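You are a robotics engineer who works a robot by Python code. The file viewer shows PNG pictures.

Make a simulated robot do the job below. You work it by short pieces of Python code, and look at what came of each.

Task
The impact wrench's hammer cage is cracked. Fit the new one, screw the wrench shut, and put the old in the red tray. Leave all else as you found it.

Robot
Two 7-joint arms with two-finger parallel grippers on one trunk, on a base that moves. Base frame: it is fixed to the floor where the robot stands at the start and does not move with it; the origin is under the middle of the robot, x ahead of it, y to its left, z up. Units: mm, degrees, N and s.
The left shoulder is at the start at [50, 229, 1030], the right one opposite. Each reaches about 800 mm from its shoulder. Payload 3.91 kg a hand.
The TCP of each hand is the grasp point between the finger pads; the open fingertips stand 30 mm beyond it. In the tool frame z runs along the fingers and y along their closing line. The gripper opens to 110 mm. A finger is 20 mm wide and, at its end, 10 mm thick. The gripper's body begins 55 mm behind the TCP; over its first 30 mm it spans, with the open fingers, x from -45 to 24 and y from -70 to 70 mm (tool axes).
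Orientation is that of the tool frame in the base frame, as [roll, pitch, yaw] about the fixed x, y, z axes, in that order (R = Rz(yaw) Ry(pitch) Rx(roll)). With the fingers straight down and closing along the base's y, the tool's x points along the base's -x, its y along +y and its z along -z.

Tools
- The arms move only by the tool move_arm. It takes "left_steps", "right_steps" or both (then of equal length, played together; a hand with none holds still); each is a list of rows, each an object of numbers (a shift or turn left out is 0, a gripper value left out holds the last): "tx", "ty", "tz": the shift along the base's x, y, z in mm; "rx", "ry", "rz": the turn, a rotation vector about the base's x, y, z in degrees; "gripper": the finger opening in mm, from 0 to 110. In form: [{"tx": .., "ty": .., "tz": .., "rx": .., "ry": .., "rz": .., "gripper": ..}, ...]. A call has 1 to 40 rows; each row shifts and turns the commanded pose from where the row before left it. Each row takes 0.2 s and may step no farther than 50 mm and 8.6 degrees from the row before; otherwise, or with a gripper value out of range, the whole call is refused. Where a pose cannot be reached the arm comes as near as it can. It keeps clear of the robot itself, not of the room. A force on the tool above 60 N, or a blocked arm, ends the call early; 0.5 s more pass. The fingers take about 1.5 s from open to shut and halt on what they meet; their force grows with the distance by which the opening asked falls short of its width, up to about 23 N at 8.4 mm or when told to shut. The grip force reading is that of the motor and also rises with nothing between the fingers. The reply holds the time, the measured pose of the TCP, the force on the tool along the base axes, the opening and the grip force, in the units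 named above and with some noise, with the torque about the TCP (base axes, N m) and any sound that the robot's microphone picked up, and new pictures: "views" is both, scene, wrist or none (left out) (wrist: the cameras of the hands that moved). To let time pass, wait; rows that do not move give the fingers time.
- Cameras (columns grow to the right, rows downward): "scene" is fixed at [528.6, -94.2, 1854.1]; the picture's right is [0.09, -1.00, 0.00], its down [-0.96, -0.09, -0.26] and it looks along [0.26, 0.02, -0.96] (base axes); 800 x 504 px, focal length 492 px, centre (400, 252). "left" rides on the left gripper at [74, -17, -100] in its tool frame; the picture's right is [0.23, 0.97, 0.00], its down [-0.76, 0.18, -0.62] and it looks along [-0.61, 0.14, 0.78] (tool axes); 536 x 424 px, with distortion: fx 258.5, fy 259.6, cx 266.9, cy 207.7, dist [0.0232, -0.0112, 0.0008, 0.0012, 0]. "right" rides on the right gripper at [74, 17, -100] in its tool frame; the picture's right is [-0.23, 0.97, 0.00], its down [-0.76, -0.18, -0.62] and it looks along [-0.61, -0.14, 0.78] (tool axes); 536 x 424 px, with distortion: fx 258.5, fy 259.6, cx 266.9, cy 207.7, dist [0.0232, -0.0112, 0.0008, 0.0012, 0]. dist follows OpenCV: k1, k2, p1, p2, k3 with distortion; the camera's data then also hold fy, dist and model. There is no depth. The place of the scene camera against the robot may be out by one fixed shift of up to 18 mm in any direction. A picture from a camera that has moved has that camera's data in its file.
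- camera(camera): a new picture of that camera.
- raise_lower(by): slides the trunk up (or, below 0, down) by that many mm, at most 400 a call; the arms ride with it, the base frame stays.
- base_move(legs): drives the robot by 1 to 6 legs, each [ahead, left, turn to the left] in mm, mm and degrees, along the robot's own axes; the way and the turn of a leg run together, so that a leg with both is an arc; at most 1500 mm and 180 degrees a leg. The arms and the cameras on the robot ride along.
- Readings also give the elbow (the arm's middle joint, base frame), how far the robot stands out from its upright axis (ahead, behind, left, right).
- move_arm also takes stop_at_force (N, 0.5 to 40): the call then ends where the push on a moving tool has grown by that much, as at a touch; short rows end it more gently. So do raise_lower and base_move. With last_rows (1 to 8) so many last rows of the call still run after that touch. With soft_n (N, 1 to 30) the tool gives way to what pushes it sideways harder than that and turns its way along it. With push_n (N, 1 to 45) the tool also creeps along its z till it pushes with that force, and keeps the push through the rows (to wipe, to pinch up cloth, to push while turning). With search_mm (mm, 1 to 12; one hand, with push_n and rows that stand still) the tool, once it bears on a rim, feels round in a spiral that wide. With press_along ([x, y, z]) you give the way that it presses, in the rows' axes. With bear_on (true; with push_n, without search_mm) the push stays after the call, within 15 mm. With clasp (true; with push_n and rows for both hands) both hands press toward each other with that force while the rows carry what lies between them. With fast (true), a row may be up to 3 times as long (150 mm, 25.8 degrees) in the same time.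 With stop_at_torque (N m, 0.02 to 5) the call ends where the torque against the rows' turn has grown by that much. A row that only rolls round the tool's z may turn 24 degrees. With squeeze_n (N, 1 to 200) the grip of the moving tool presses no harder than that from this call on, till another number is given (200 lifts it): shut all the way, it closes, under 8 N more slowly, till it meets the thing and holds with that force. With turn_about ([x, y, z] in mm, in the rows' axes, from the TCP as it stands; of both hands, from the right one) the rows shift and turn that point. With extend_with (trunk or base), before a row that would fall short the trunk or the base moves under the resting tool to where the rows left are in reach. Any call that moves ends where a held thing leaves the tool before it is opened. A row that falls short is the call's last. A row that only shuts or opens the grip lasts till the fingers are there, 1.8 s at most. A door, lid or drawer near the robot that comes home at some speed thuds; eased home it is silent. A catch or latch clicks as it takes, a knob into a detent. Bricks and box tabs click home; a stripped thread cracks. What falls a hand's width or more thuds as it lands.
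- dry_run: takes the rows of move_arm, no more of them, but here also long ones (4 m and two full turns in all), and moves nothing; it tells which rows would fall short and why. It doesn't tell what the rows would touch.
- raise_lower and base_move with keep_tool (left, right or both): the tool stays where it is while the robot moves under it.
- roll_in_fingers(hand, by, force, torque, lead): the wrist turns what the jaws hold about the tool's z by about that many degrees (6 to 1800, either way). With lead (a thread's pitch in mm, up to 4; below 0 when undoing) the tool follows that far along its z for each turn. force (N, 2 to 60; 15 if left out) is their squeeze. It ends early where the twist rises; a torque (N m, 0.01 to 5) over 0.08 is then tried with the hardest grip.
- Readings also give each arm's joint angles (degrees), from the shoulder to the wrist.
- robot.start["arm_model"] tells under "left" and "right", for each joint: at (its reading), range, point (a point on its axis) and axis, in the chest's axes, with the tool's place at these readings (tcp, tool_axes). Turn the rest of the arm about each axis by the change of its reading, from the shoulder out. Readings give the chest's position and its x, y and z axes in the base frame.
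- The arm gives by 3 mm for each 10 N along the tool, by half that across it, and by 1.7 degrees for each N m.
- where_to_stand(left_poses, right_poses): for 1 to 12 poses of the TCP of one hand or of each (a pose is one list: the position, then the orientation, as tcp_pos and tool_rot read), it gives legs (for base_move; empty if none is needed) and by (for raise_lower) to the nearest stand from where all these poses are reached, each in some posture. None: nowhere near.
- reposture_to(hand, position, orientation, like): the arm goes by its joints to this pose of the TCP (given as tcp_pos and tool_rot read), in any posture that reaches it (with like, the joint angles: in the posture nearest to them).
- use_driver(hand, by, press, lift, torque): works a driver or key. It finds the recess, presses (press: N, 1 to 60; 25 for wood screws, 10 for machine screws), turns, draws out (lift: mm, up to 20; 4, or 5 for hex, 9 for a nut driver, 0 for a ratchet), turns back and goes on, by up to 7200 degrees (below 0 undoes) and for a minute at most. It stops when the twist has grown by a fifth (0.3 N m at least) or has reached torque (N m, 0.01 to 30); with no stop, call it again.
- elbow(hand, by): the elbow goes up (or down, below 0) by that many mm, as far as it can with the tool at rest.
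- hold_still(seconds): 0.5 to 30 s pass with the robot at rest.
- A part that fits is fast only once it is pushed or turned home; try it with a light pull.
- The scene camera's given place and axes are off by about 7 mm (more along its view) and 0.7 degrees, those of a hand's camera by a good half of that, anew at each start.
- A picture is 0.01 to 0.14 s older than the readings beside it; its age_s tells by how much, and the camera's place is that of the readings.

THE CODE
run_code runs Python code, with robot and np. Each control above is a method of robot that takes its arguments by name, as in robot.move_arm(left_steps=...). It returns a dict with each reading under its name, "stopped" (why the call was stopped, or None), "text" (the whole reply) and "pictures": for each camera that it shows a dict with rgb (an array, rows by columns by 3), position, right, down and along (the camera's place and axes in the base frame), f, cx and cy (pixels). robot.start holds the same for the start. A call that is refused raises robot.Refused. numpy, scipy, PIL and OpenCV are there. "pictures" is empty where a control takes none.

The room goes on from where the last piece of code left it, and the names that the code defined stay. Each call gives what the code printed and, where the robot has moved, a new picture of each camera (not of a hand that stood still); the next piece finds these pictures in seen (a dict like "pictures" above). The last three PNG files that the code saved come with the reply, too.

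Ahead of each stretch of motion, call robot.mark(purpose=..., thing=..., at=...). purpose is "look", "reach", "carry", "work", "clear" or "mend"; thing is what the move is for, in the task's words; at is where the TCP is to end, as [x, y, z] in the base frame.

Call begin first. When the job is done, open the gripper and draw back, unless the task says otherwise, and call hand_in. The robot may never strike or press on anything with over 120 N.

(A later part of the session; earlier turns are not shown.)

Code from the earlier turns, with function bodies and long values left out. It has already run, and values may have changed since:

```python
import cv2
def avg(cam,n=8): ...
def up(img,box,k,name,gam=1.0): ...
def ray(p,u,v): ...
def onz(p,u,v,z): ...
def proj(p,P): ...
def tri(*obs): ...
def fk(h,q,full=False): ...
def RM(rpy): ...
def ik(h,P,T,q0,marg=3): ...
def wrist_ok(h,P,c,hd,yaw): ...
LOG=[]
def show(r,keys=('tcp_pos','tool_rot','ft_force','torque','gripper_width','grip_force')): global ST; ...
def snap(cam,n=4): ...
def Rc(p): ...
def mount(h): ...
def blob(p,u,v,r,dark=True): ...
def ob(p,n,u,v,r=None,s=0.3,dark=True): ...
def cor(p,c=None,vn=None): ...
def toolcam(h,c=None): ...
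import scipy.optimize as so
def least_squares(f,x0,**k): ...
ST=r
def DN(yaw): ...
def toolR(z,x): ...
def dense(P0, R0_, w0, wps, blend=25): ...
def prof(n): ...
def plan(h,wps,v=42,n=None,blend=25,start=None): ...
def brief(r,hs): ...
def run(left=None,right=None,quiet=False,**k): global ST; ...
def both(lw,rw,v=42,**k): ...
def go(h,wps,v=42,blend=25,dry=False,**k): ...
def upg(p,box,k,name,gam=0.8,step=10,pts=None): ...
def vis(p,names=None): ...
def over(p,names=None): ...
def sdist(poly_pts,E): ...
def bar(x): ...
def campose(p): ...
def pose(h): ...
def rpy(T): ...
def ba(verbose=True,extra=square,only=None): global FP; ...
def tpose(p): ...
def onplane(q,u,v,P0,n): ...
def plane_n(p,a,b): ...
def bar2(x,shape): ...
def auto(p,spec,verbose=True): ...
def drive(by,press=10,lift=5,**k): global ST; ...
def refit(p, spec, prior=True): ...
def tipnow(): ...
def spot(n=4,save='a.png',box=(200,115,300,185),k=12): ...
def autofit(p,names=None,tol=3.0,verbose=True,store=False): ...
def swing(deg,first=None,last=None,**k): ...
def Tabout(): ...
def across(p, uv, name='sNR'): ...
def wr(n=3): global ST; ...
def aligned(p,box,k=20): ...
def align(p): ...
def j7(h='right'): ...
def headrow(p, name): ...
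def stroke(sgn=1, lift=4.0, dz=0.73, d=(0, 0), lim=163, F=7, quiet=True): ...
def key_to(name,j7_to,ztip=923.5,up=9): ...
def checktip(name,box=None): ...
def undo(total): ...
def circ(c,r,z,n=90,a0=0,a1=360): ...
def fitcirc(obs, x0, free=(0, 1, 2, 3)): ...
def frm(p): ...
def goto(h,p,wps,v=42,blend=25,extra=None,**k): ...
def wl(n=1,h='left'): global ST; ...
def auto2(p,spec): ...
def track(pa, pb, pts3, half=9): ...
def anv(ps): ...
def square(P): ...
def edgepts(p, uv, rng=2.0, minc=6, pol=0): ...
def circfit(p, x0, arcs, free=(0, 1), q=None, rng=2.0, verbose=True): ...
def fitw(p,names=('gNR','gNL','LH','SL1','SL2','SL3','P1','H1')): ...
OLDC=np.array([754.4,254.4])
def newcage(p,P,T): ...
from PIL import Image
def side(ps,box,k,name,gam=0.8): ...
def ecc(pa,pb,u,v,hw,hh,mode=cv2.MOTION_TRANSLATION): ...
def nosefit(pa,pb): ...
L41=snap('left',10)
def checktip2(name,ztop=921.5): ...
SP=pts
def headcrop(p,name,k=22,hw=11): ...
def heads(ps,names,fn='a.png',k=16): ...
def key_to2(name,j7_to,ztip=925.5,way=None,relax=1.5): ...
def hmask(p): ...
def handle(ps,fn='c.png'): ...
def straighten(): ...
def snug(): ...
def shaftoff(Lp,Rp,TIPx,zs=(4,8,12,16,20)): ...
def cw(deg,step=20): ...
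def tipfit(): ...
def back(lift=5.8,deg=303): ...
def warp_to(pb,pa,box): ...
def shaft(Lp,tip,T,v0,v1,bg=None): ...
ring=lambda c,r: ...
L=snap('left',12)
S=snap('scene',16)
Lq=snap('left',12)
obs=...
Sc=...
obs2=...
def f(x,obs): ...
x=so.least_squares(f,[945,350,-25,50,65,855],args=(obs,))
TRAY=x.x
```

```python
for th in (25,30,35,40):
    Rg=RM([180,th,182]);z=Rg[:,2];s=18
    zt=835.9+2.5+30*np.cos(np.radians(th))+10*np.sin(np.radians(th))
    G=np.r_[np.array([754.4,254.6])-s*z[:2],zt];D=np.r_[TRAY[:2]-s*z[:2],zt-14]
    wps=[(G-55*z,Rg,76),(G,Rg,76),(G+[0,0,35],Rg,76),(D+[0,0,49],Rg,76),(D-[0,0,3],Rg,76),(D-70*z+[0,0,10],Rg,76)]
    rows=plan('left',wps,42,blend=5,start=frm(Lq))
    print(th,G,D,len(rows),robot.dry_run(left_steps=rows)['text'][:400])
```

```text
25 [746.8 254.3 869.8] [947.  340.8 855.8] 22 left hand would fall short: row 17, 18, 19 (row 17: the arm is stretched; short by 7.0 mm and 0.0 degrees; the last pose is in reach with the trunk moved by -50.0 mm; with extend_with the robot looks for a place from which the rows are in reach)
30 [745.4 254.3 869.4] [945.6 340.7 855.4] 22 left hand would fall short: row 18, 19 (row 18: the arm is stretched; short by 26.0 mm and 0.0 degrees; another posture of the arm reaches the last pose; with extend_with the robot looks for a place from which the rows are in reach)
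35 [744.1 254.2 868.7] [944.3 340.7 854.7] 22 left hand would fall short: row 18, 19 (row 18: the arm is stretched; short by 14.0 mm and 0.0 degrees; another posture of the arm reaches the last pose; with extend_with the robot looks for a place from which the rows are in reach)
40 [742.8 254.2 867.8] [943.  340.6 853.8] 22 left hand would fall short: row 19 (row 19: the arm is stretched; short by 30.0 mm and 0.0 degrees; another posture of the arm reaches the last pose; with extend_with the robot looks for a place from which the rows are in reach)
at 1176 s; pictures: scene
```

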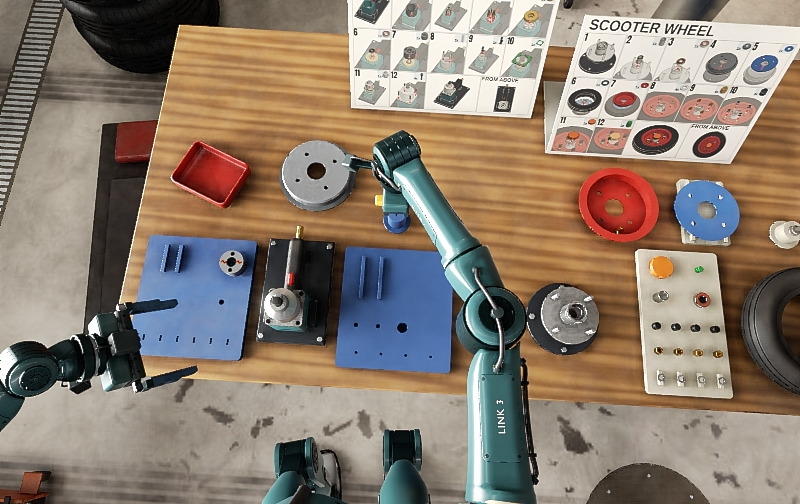

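```python
m=robot.start['arm_model']['left']
print(m if not isinstance(m,dict) else {k:v for k,v in m.items()})
for th in (30,35,40):
  for yaw in (182,190):
    Rg=RM([180,th,yaw]);z=Rg[:,2];s=18
    zt=835.9+2.5+30*np.cos(np.radians(th))+10*np.sin(np.radians(th))
    G=np.r_[np.array([754.4,254.6])-s*z[:2],zt];D=np.r_[TRAY[:2]-s*z[:2],zt-17]
    print(th,yaw,robot.where_to_stand(left_poses=[list(G)+[180,th,yaw],list(D)+[180,th,yaw],list(D+[0,0,50])+[180,th,yaw]])['text'].split('clock')[0].replace('\n',' '))
```

```text
{'at': [103.81, 40.36, -72.31, 94.47, 103.88, -115.17, 58.89], 'range': [[-66.0, 170.0], [-23.0, 147.0], [-147.0, 147.0], [2.0, 144.0], [-164.0, 164.0], [-115.0, 115.0], [-172.0, 172.0]], 'point': [[50.0, 164.6, 0.0], [50.0, 229.0, 0.0], [118.8, 289.2, 16.9], [289.9, 415.3, 65.2], [350.4, 352.7, 110.5], [445.7, 194.8, 197.6], [445.7, 194.7, 142.6]], 'axis': [[0.0, -1.0, 0.0], [-0.2387, 0.0, 0.9711], [-0.7399, -0.6476, -0.1818], [0.4185, -0.2315, -0.8782], [-0.4674, 0.7742, -0.4268], [-0.8564, -0.5164, 0.0011], [0.0001, 0.0021, 1.0]], 'slides': [False, False, False, False, False, False, False], 'tcp': [445.7, 194.4, 7.6], 'tool_axes': [[-1.0, 0.0004, 0.0001], [0.0004, 1.0, -0.0021], [-0.0001, -0.0021, -1.0]]}
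30 182 legs: [[0.0, 0.0, -60.0]] by: -100.0
30 190 legs: [[0.0, 0.0, -60.0]] by: -100.0
35 182 legs: [[0.0, 0.0, -60.0]] by: -100.0
35 190 legs: [[0.0, 0.0, -30.0]] by: -100.0
40 182 legs: [[0.0, 0.0, -30.0]] by: -200.0
40 190 legs: [[0.0, 0.0, -30.0]] by: -100.0
at 1176 s; pictures: scene
```

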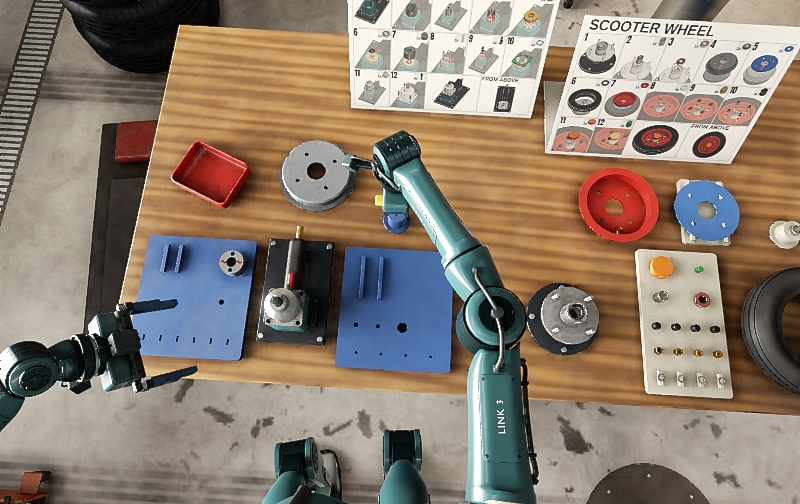

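```python
TH=42;RG=RM([180,TH,178]);zg=RG[:,2]
ZT=835.9+2.5+30*np.cos(np.radians(TH))+10*np.sin(np.radians(TH))
G=np.r_[np.array([754.4,254.8])-18*zg[:2],ZT];print(G)
robot.mark(purpose='clear',thing='hex key in its stand',at=[887,-78,1000])
r=run(right=[dict(gripper=48)])
P,T=pose('right')
rw=[(P+[0,0,58],T,48),(np.array([800,-150,1075.]),T,60),(np.array([640,-270,1125.]),T,70)]
pre=G-62*zg+[0,0,120]
lr=plan('left',[(pre,RG,78)],38,start=frm(Lq));rr=plan('right',rw,42)
n=max(len(lr),len(rr));lr=plan('left',[(pre,RG,78)],38,n,start=frm(Lq));rr=plan('right',rw,42,n)
print(n,pre,robot.dry_run(left_steps=lr,right_steps=rr)['text'])
robot.mark(purpose='reach',thing='old cracked hammer cage',at=(G-62*zg).tolist())
r=run(left=lr,right=rr)
if not r['stopped']:
    r=robot.raise_lower(by=-120);ST=r;brief(r,['left','right'])
L46=snap('left',10);P,T=fitw(L46)
over_=proj(cor(L46),[np.r_[OLDC[:2],863.9]+24.5*np.array([np.cos(a),np.sin(a),0]) for a in np.arange(0,6.28,.3)])
upg(L46,(140,60,400,270),4,'a.png',gam=0.9,step=20,pts=over_)
```

```text
[742.4 255.2 867.4]
t 1176.5 stopped: None
  right [886.9, -77.8, 943.4] [-179.9, 0.9, 91.3] F [0.0, 0.2, 1.0] T [0.01, 0.02, 0.01] w 48.0 g 0.1 q [82.6, 11.5, -88.0, 35.3, -95.2, 84.8, -57.4]
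  | left_mean force: [-0.04, 0.02, 0.03]
  | right_mean force: [-0.09, -0.07, -0.08]
  | right joints allow a turn about the tool's z of: [230.0, -110.0]
12 [ 700.9  256.7 1033.5] every row is in reach
t 1179.5 stopped: None
  left [700.4, 257.3, 1033.9] [-179.9, 41.7, 177.8] F [0.6, 0.3, 0.0] T [0.04, 0.03, -0.01] w 78.8 g 0.1 q [71.2, 55.8, -73.8, 120.7, 47.9, -69.9, 55.4]
  right [639.5, -268.1, 1126.0] [179.8, 0.9, 91.5] F [-0.1, 0.5, 0.1] T [0.05, -0.01, 0.0] w 70.3 g 0.1 q [96.7, 72.8, -75.4, 120.3, -77.9, 107.6, -31.9]
  | left joints allow a turn about the tool's z of: [260.0, -190.0]
  | right joints allow a turn about the tool's z of: [200.0, -140.0]
t 1181.7 stopped: None
  left [699.5, 256.9, 914.5] [-179.9, 41.8, 177.8] F [0.0, 0.7, -0.3] T [0.02, -0.04, 0.0] w 78.8 g 0.0 q [71.2, 55.9, -73.9, 120.7, 47.8, -69.8, 55.4]
  right [638.9, -268.2, 1006.2] [179.8, 0.8, 91.5] F [0.6, 0.9, -0.1] T [-0.03, 0.02, -0.02] w 70.3 g 0.1 q [97.0, 72.8, -75.8, 120.3, -77.9, 107.4, -32.0]
autofit: nothing
pose [701.5  257.23 915.  ] [-179.84   41.81  177.92]
at 1182 s; pictures: scene, right, left, a.png
```

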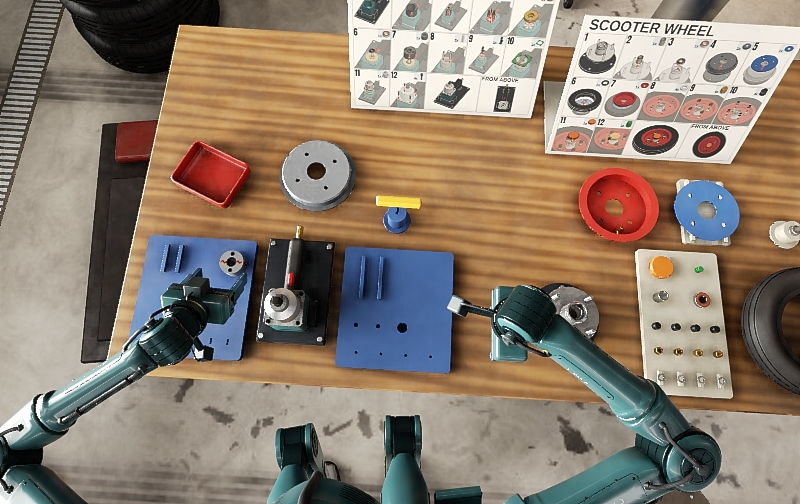

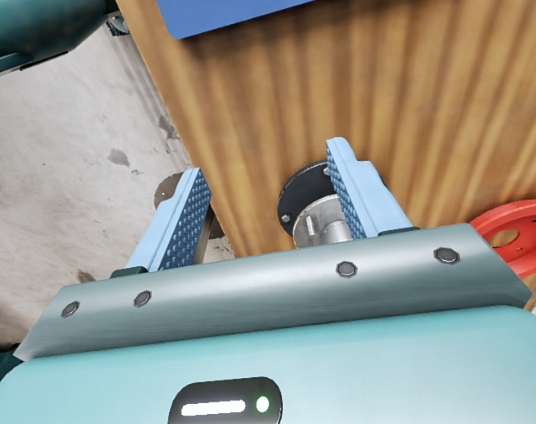

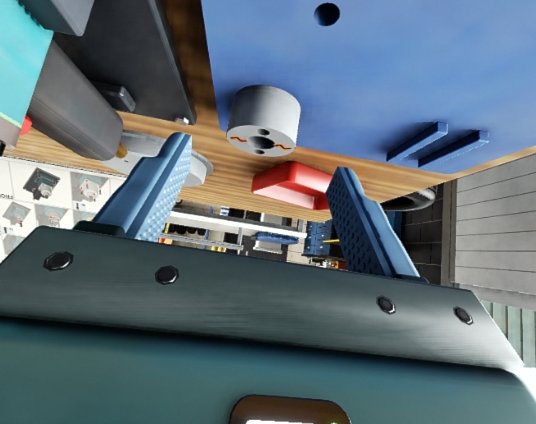

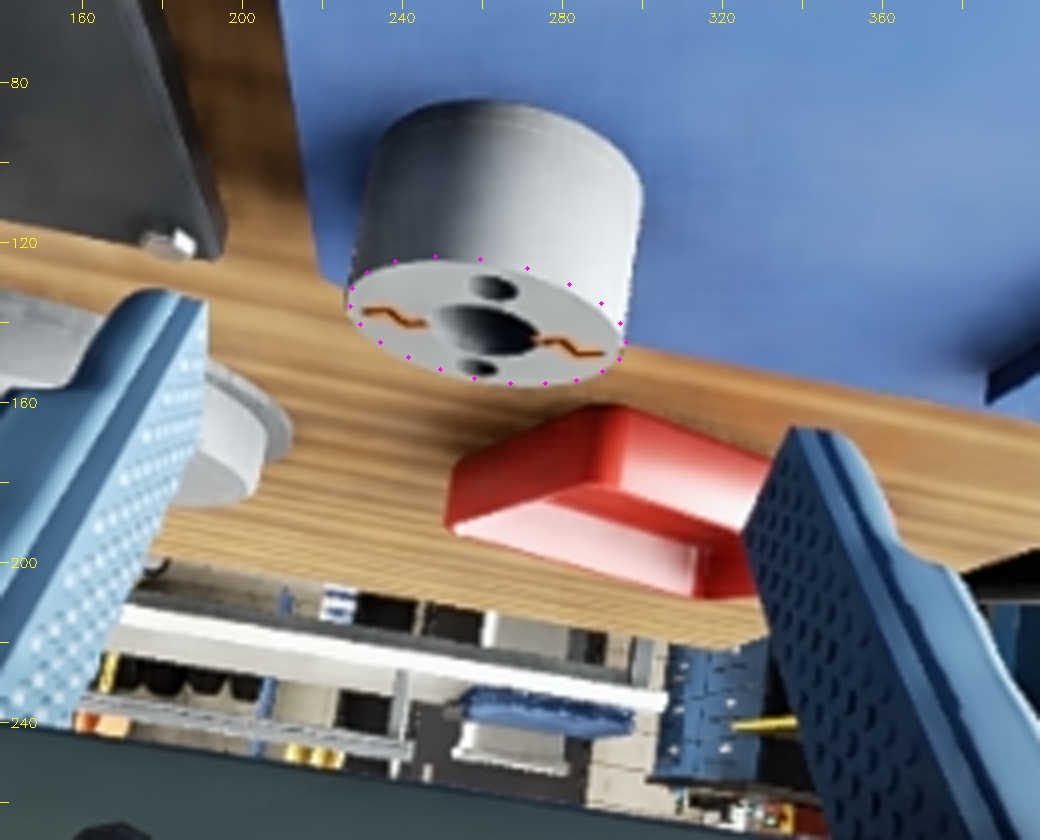

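```python
P,T=tpose(L46)
D=np.r_[np.array([952.5,340.5])-18*zg[:2],ZT-14]
wps=[(G,RG,78),(G+[0,0,33],RG,78),(D+[0,0,47],RG,78),(D-[0,0,3],RG,78),(D-70*zg+[0,0,10],RG,78)]
t=robot.dry_run(left_steps=plan('left',wps,42,blend=5,start=(P,T)))['text'];print(t)
if t.startswith('every'):
    robot.mark(purpose='reach',thing='old cracked hammer cage',at=G.tolist())
    r=run(left=plan('left',[(G,RG,70)],22,start=(P,T)))
    if not r['stopped']:
        r=run(left=[dict(gripper=0)],squeeze_n=200);wl()
    L47=snap('left',6)
```

```text
every row is in reach
t 1183.3 stopped: None
  left [740.1, 255.4, 866.3] [180.0, 42.2, 178.3] F [-0.1, 0.0, 0.5] T [0.01, -0.01, 0.03] w 69.6 g 0.0 q [66.8, 49.8, -76.1, 110.2, 41.6, -63.7, 54.4]
  | left joints allow a turn about the tool's z of: [270.0, -180.0]
t 1184.5 stopped: None
  left [740.1, 255.4, 866.4] [180.0, 42.2, 178.3] F [0.8, 0.8, -0.6] T [-0.02, -0.05, 0.0] w 48.9 g 22.7 q [66.8, 49.8, -76.0, 110.2, 41.6, -63.7, 54.4]
  | left_mean force: [0.26, 0.19, -0.01]
  | right_mean force: [0.24, 0.01, 0.19]
  | left joints allow a turn about the tool's z of: [270.0, -180.0]
meanF [-0.07  0.39  0.33] T [-0.02  0.08  0.02] [740.1, 255.4, 866.4] [180.0, 42.2, 178.3] w 48.9
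at 1185 s; pictures: scene, left
```

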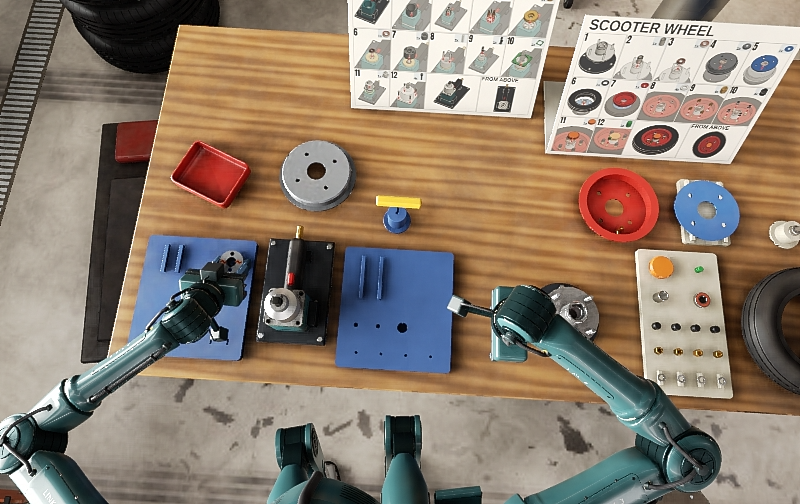

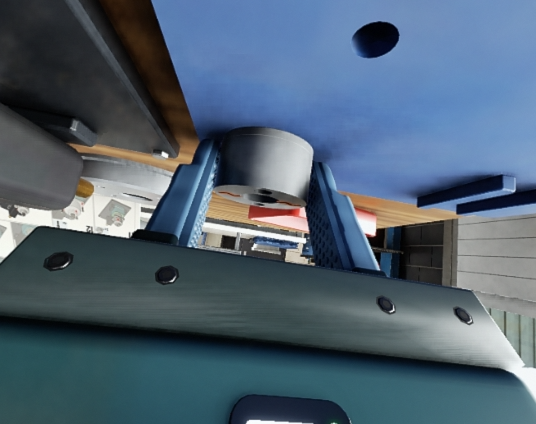

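```python
robot.mark(purpose='carry',thing='old cracked hammer cage to the red tray',at=D.tolist())
P,T=pose('left');P=G.copy()
rows=plan('left',[(G+[8,3,34],T,None),(D+[-25,-10,50],T,None),(D+[0,0,34],T,None)],34,blend=18,start=(P,T))
r=run(left=rows);wl()
L48=snap('left',8);P,T=tpose(L48);print(P,rpy(T))
cx,cy,a,hw,hl,z=TRAY;ex=np.array([np.cos(np.radians(a)),np.sin(np.radians(a)),0]);ey=np.array([-ex[1],ex[0],0]);c=np.array([cx,cy,z])
rim=[c+s*hw*ex+t*hl*ey for s in(-1,1) for t in np.linspace(-1,1,9)]+[c+s*hw*ex+t*hl*ey for t in(-1,1) for s in np.linspace(-1,1,9)]
upg(L48,(60,0,500,280),2,'a.png',gam=0.9,step=40,pts=proj(cor(L48),rim))
```

```text
t 1187.5 stopped: None
  left [938.2, 343.0, 887.1] [-180.0, 42.1, 178.3] F [-0.7, 0.2, -3.3] T [0.0, 0.02, 0.0] w 48.9 g 22.7 q [77.5, 21.7, -69.6, 40.5, 66.2, -49.1, 6.6]
  | left joints allow a turn about the tool's z of: [180.0, -170.0]
meanF [-0.01 -0.29 -3.3 ] T [ 0.01  0.05 -0.01] [938.1, 342.7, 886.7] [179.9, 42.1, 178.3] w 48.9
[939.1 341.3 884.7] [-180.    42.2  178.4]
at 1188 s; pictures: scene, left, a.png
```

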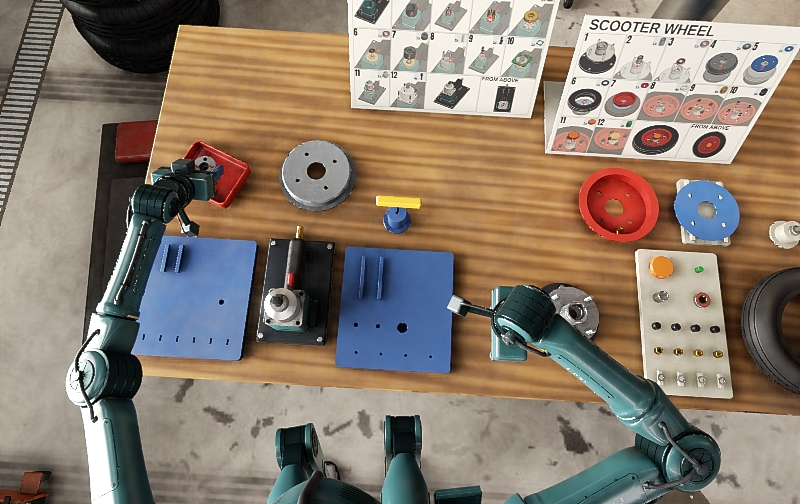

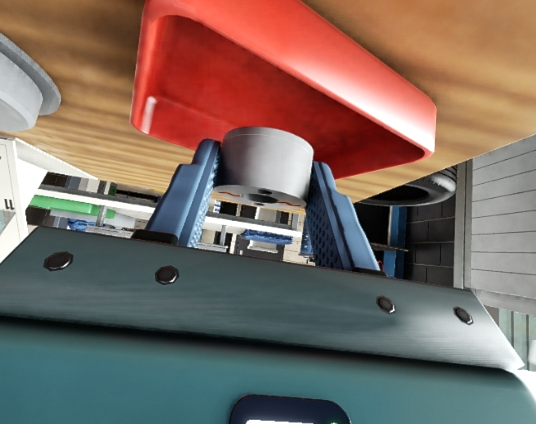

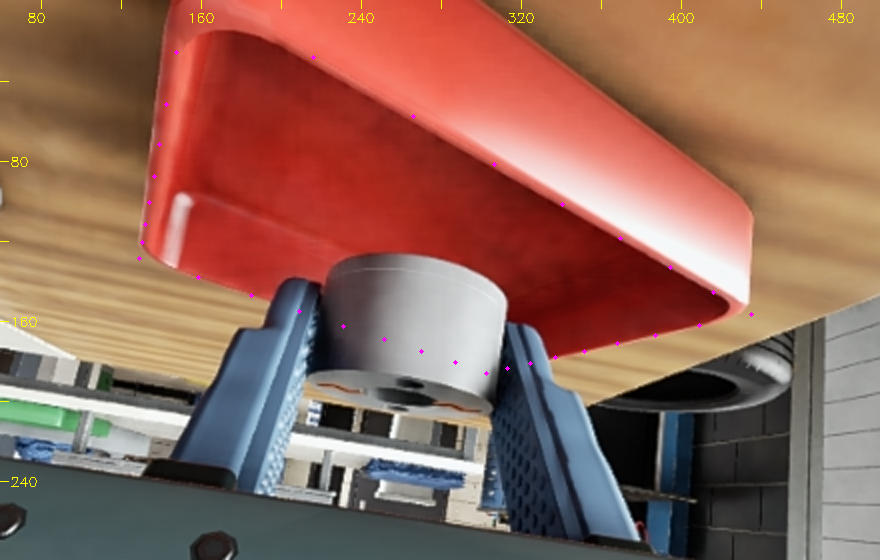

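```python
r=run(left=[dict(tx=0.7,ty=-0.8,tz=-5)]*2+[dict(tz=-5)]*3+[dict(tz=-2.5)]*6,stop_at_force=3.5);wl()
L49=snap('left',6)
```

```text
t 1190.6 stopped: stopped in row 10 (left hand): the force on the tool changed by as much as was asked; the commanded pose now lies on the row's line, as far along as the tool got
  left [941.1, 339.7, 853.5] [-179.9, 42.2, 178.4] F [0.7, 0.6, -1.7] T [0.0, 0.05, 0.02] w 48.9 g 22.7 q [74.9, 19.4, -68.9, 36.4, 66.0, -45.6, 4.4]
  | left joints allow a turn about the tool's z of: [180.0, -170.0]
  | stopped in row 10 (left hand): the force on the tool changed by as much as was asked; the commanded pose now lies on the row's line, as far along as the tool got
meanF [-0.26 -0.3  -2.4 ] T [ 0.   -0.02 -0.01] [941.1, 339.8, 853.5] [-179.9, 42.2, 178.3] w 48.9
at 1191 s; pictures: scene, left
```

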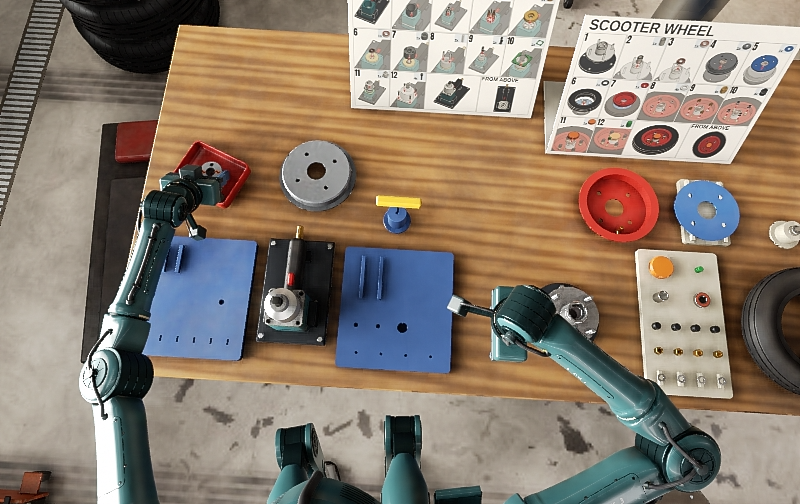

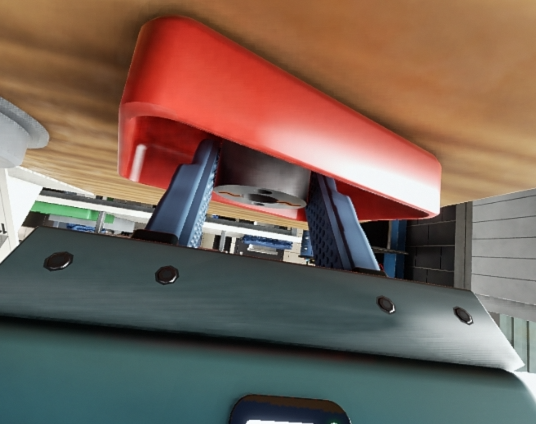

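```python
robot.mark(purpose='clear',thing='old cracked hammer cage in the red tray',at=[720,350,1000])
r=run(left=[dict(gripper=60)])
P,T=pose('left')
r=run(left=plan('left',[(P+[-6,0,48],T,60),(np.array([850,345,960.]),T,75),(np.array([720,350,1000.]),T,85)],40,blend=18,start=(P,T)))
SF=snap('scene',32);LF=snap('left',8)
S0=[p for p in LOG if p['cam']=='scene'][0];print(S0['id'])
s0=robot.start['pictures']['scene']['rgb'] if 'pictures' in robot.start else S0['rgb']
im=np.vstack([cv2.resize(np.clip(a,0,255).astype(np.uint8)[110:400,130:800],None,fx=2,fy=2,interpolation=cv2.INTER_CUBIC) for a in (s0,SF['rgb'])]);Image.fromarray(im).save('a.png')
im=np.hstack([cv2.resize(np.clip(a,0,255).astype(np.uint8)[265:345,255:320],None,fx=11,fy=11,interpolation=cv2.INTER_CUBIC) for a in (S0['rgb'],SF['rgb'])]);Image.fromarray(im).save('b.png')
```

```text
t 1191.6 stopped: None
  left [941.4, 339.6, 854.0] [-179.9, 42.2, 178.4] F [-0.2, 0.1, -0.3] T [0.01, -0.03, 0.01] w 59.8 g 0.1 q [75.0, 19.3, -68.9, 36.2, 66.1, -45.6, 4.2]
  | left_mean force: [-0.37, 0.1, -0.87]
  | right_mean force: [0.01, -0.15, 0.1]
  | left joints allow a turn about the tool's z of: [180.0, -170.0]
t 1193.9 stopped: None
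  left [717.5, 350.4, 999.5] [179.9, 42.1, 177.9] F [0.2, -0.3, 0.9] T [0.01, 0.02, 0.01] w 84.6 g 0.0 q [75.9, 63.3, -62.5, 110.8, 65.9, -70.9, 34.5]
  | left joints allow a turn about the tool's z of: [210.0, -140.0]
6
at 1194 s; pictures: scene, left, a.png, b.png
```

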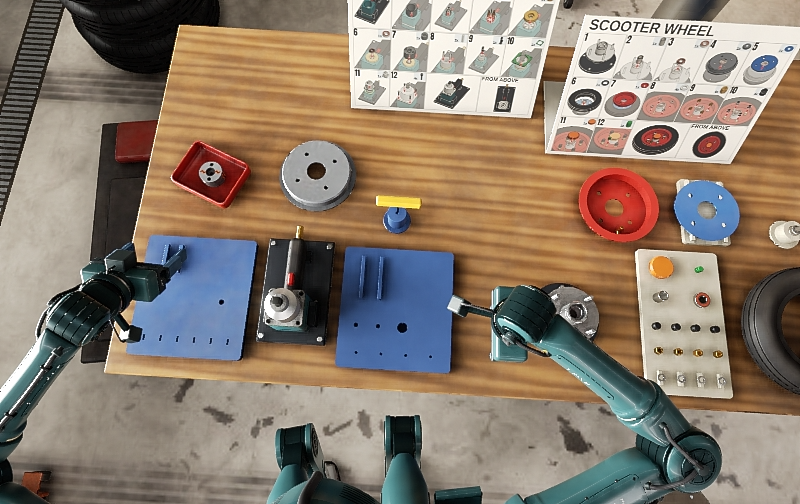

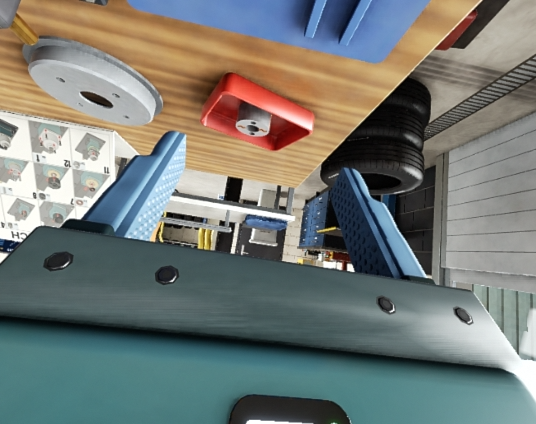

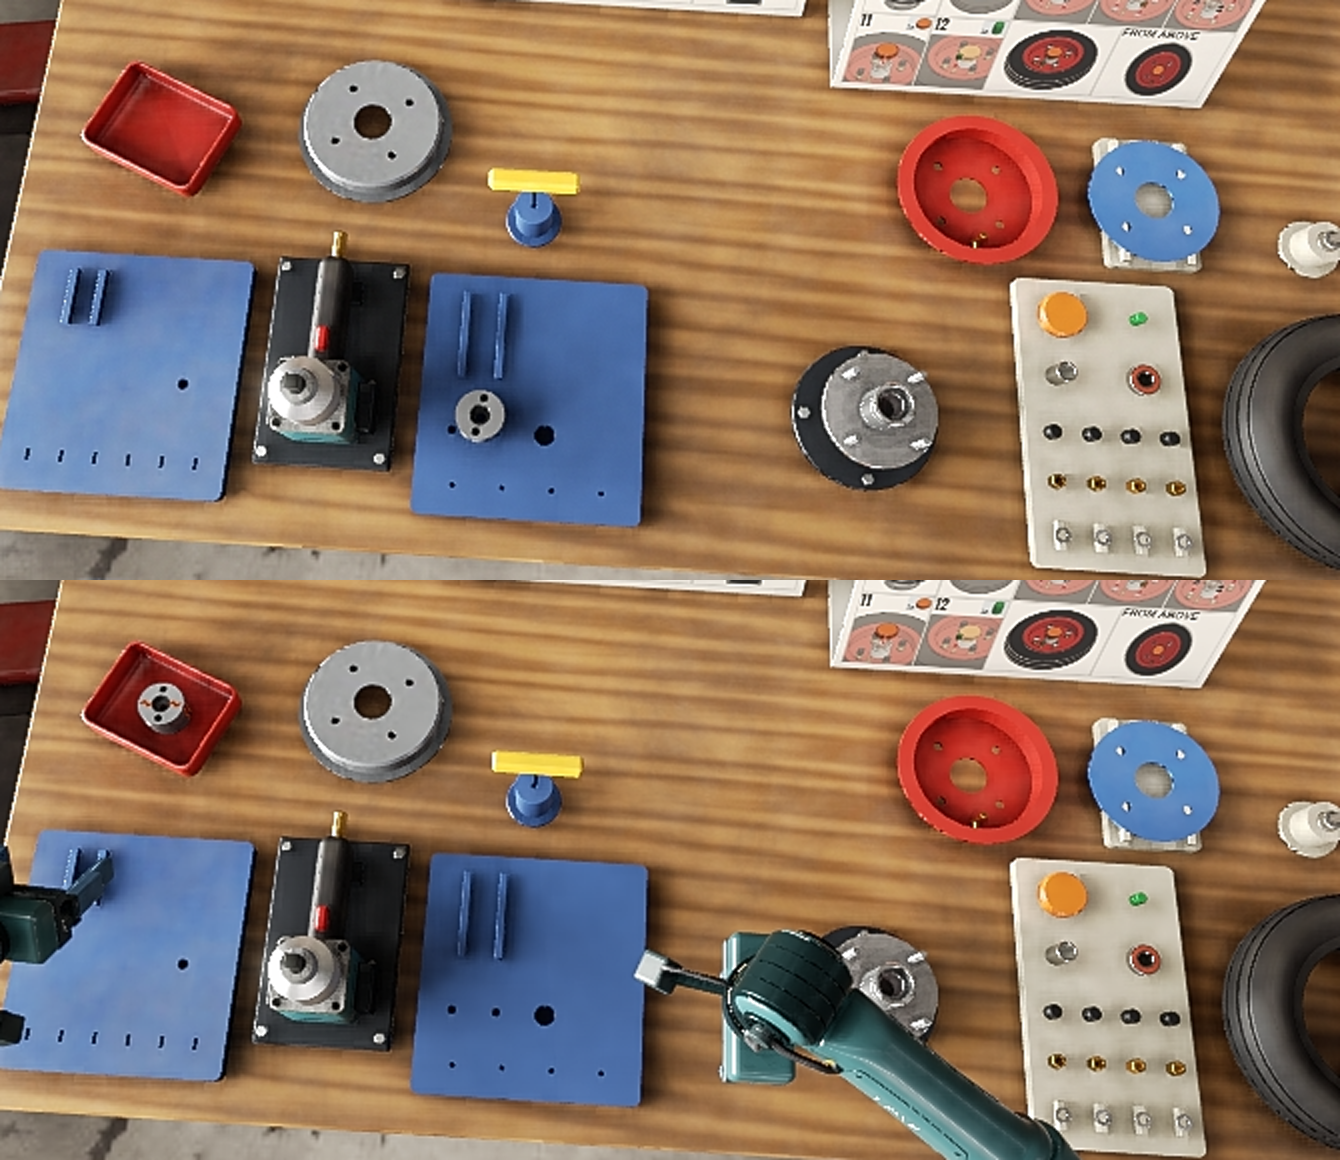

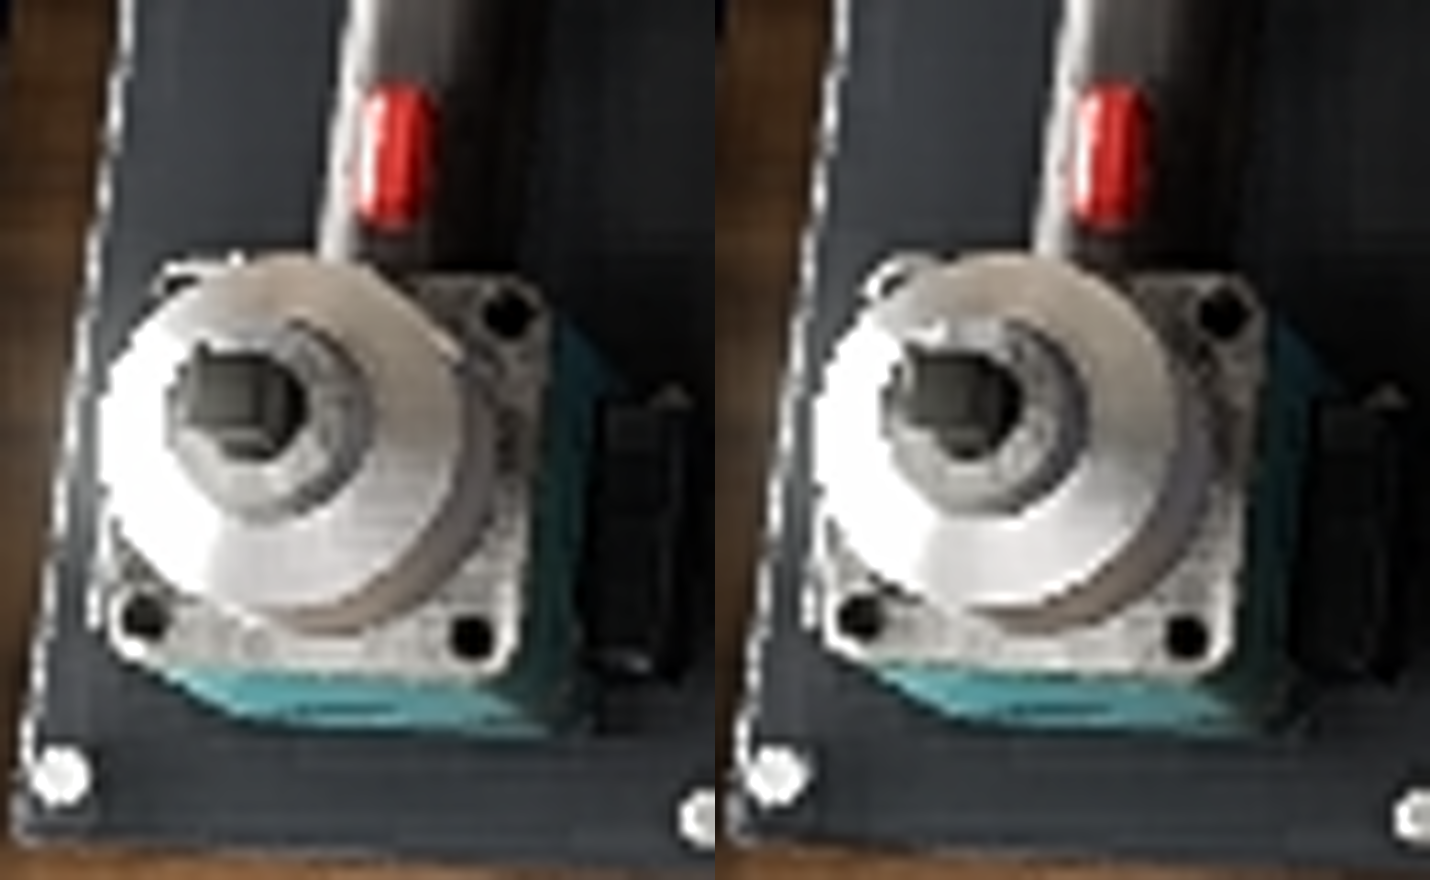

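Request:
hand_in()

```text
Handed in.
```

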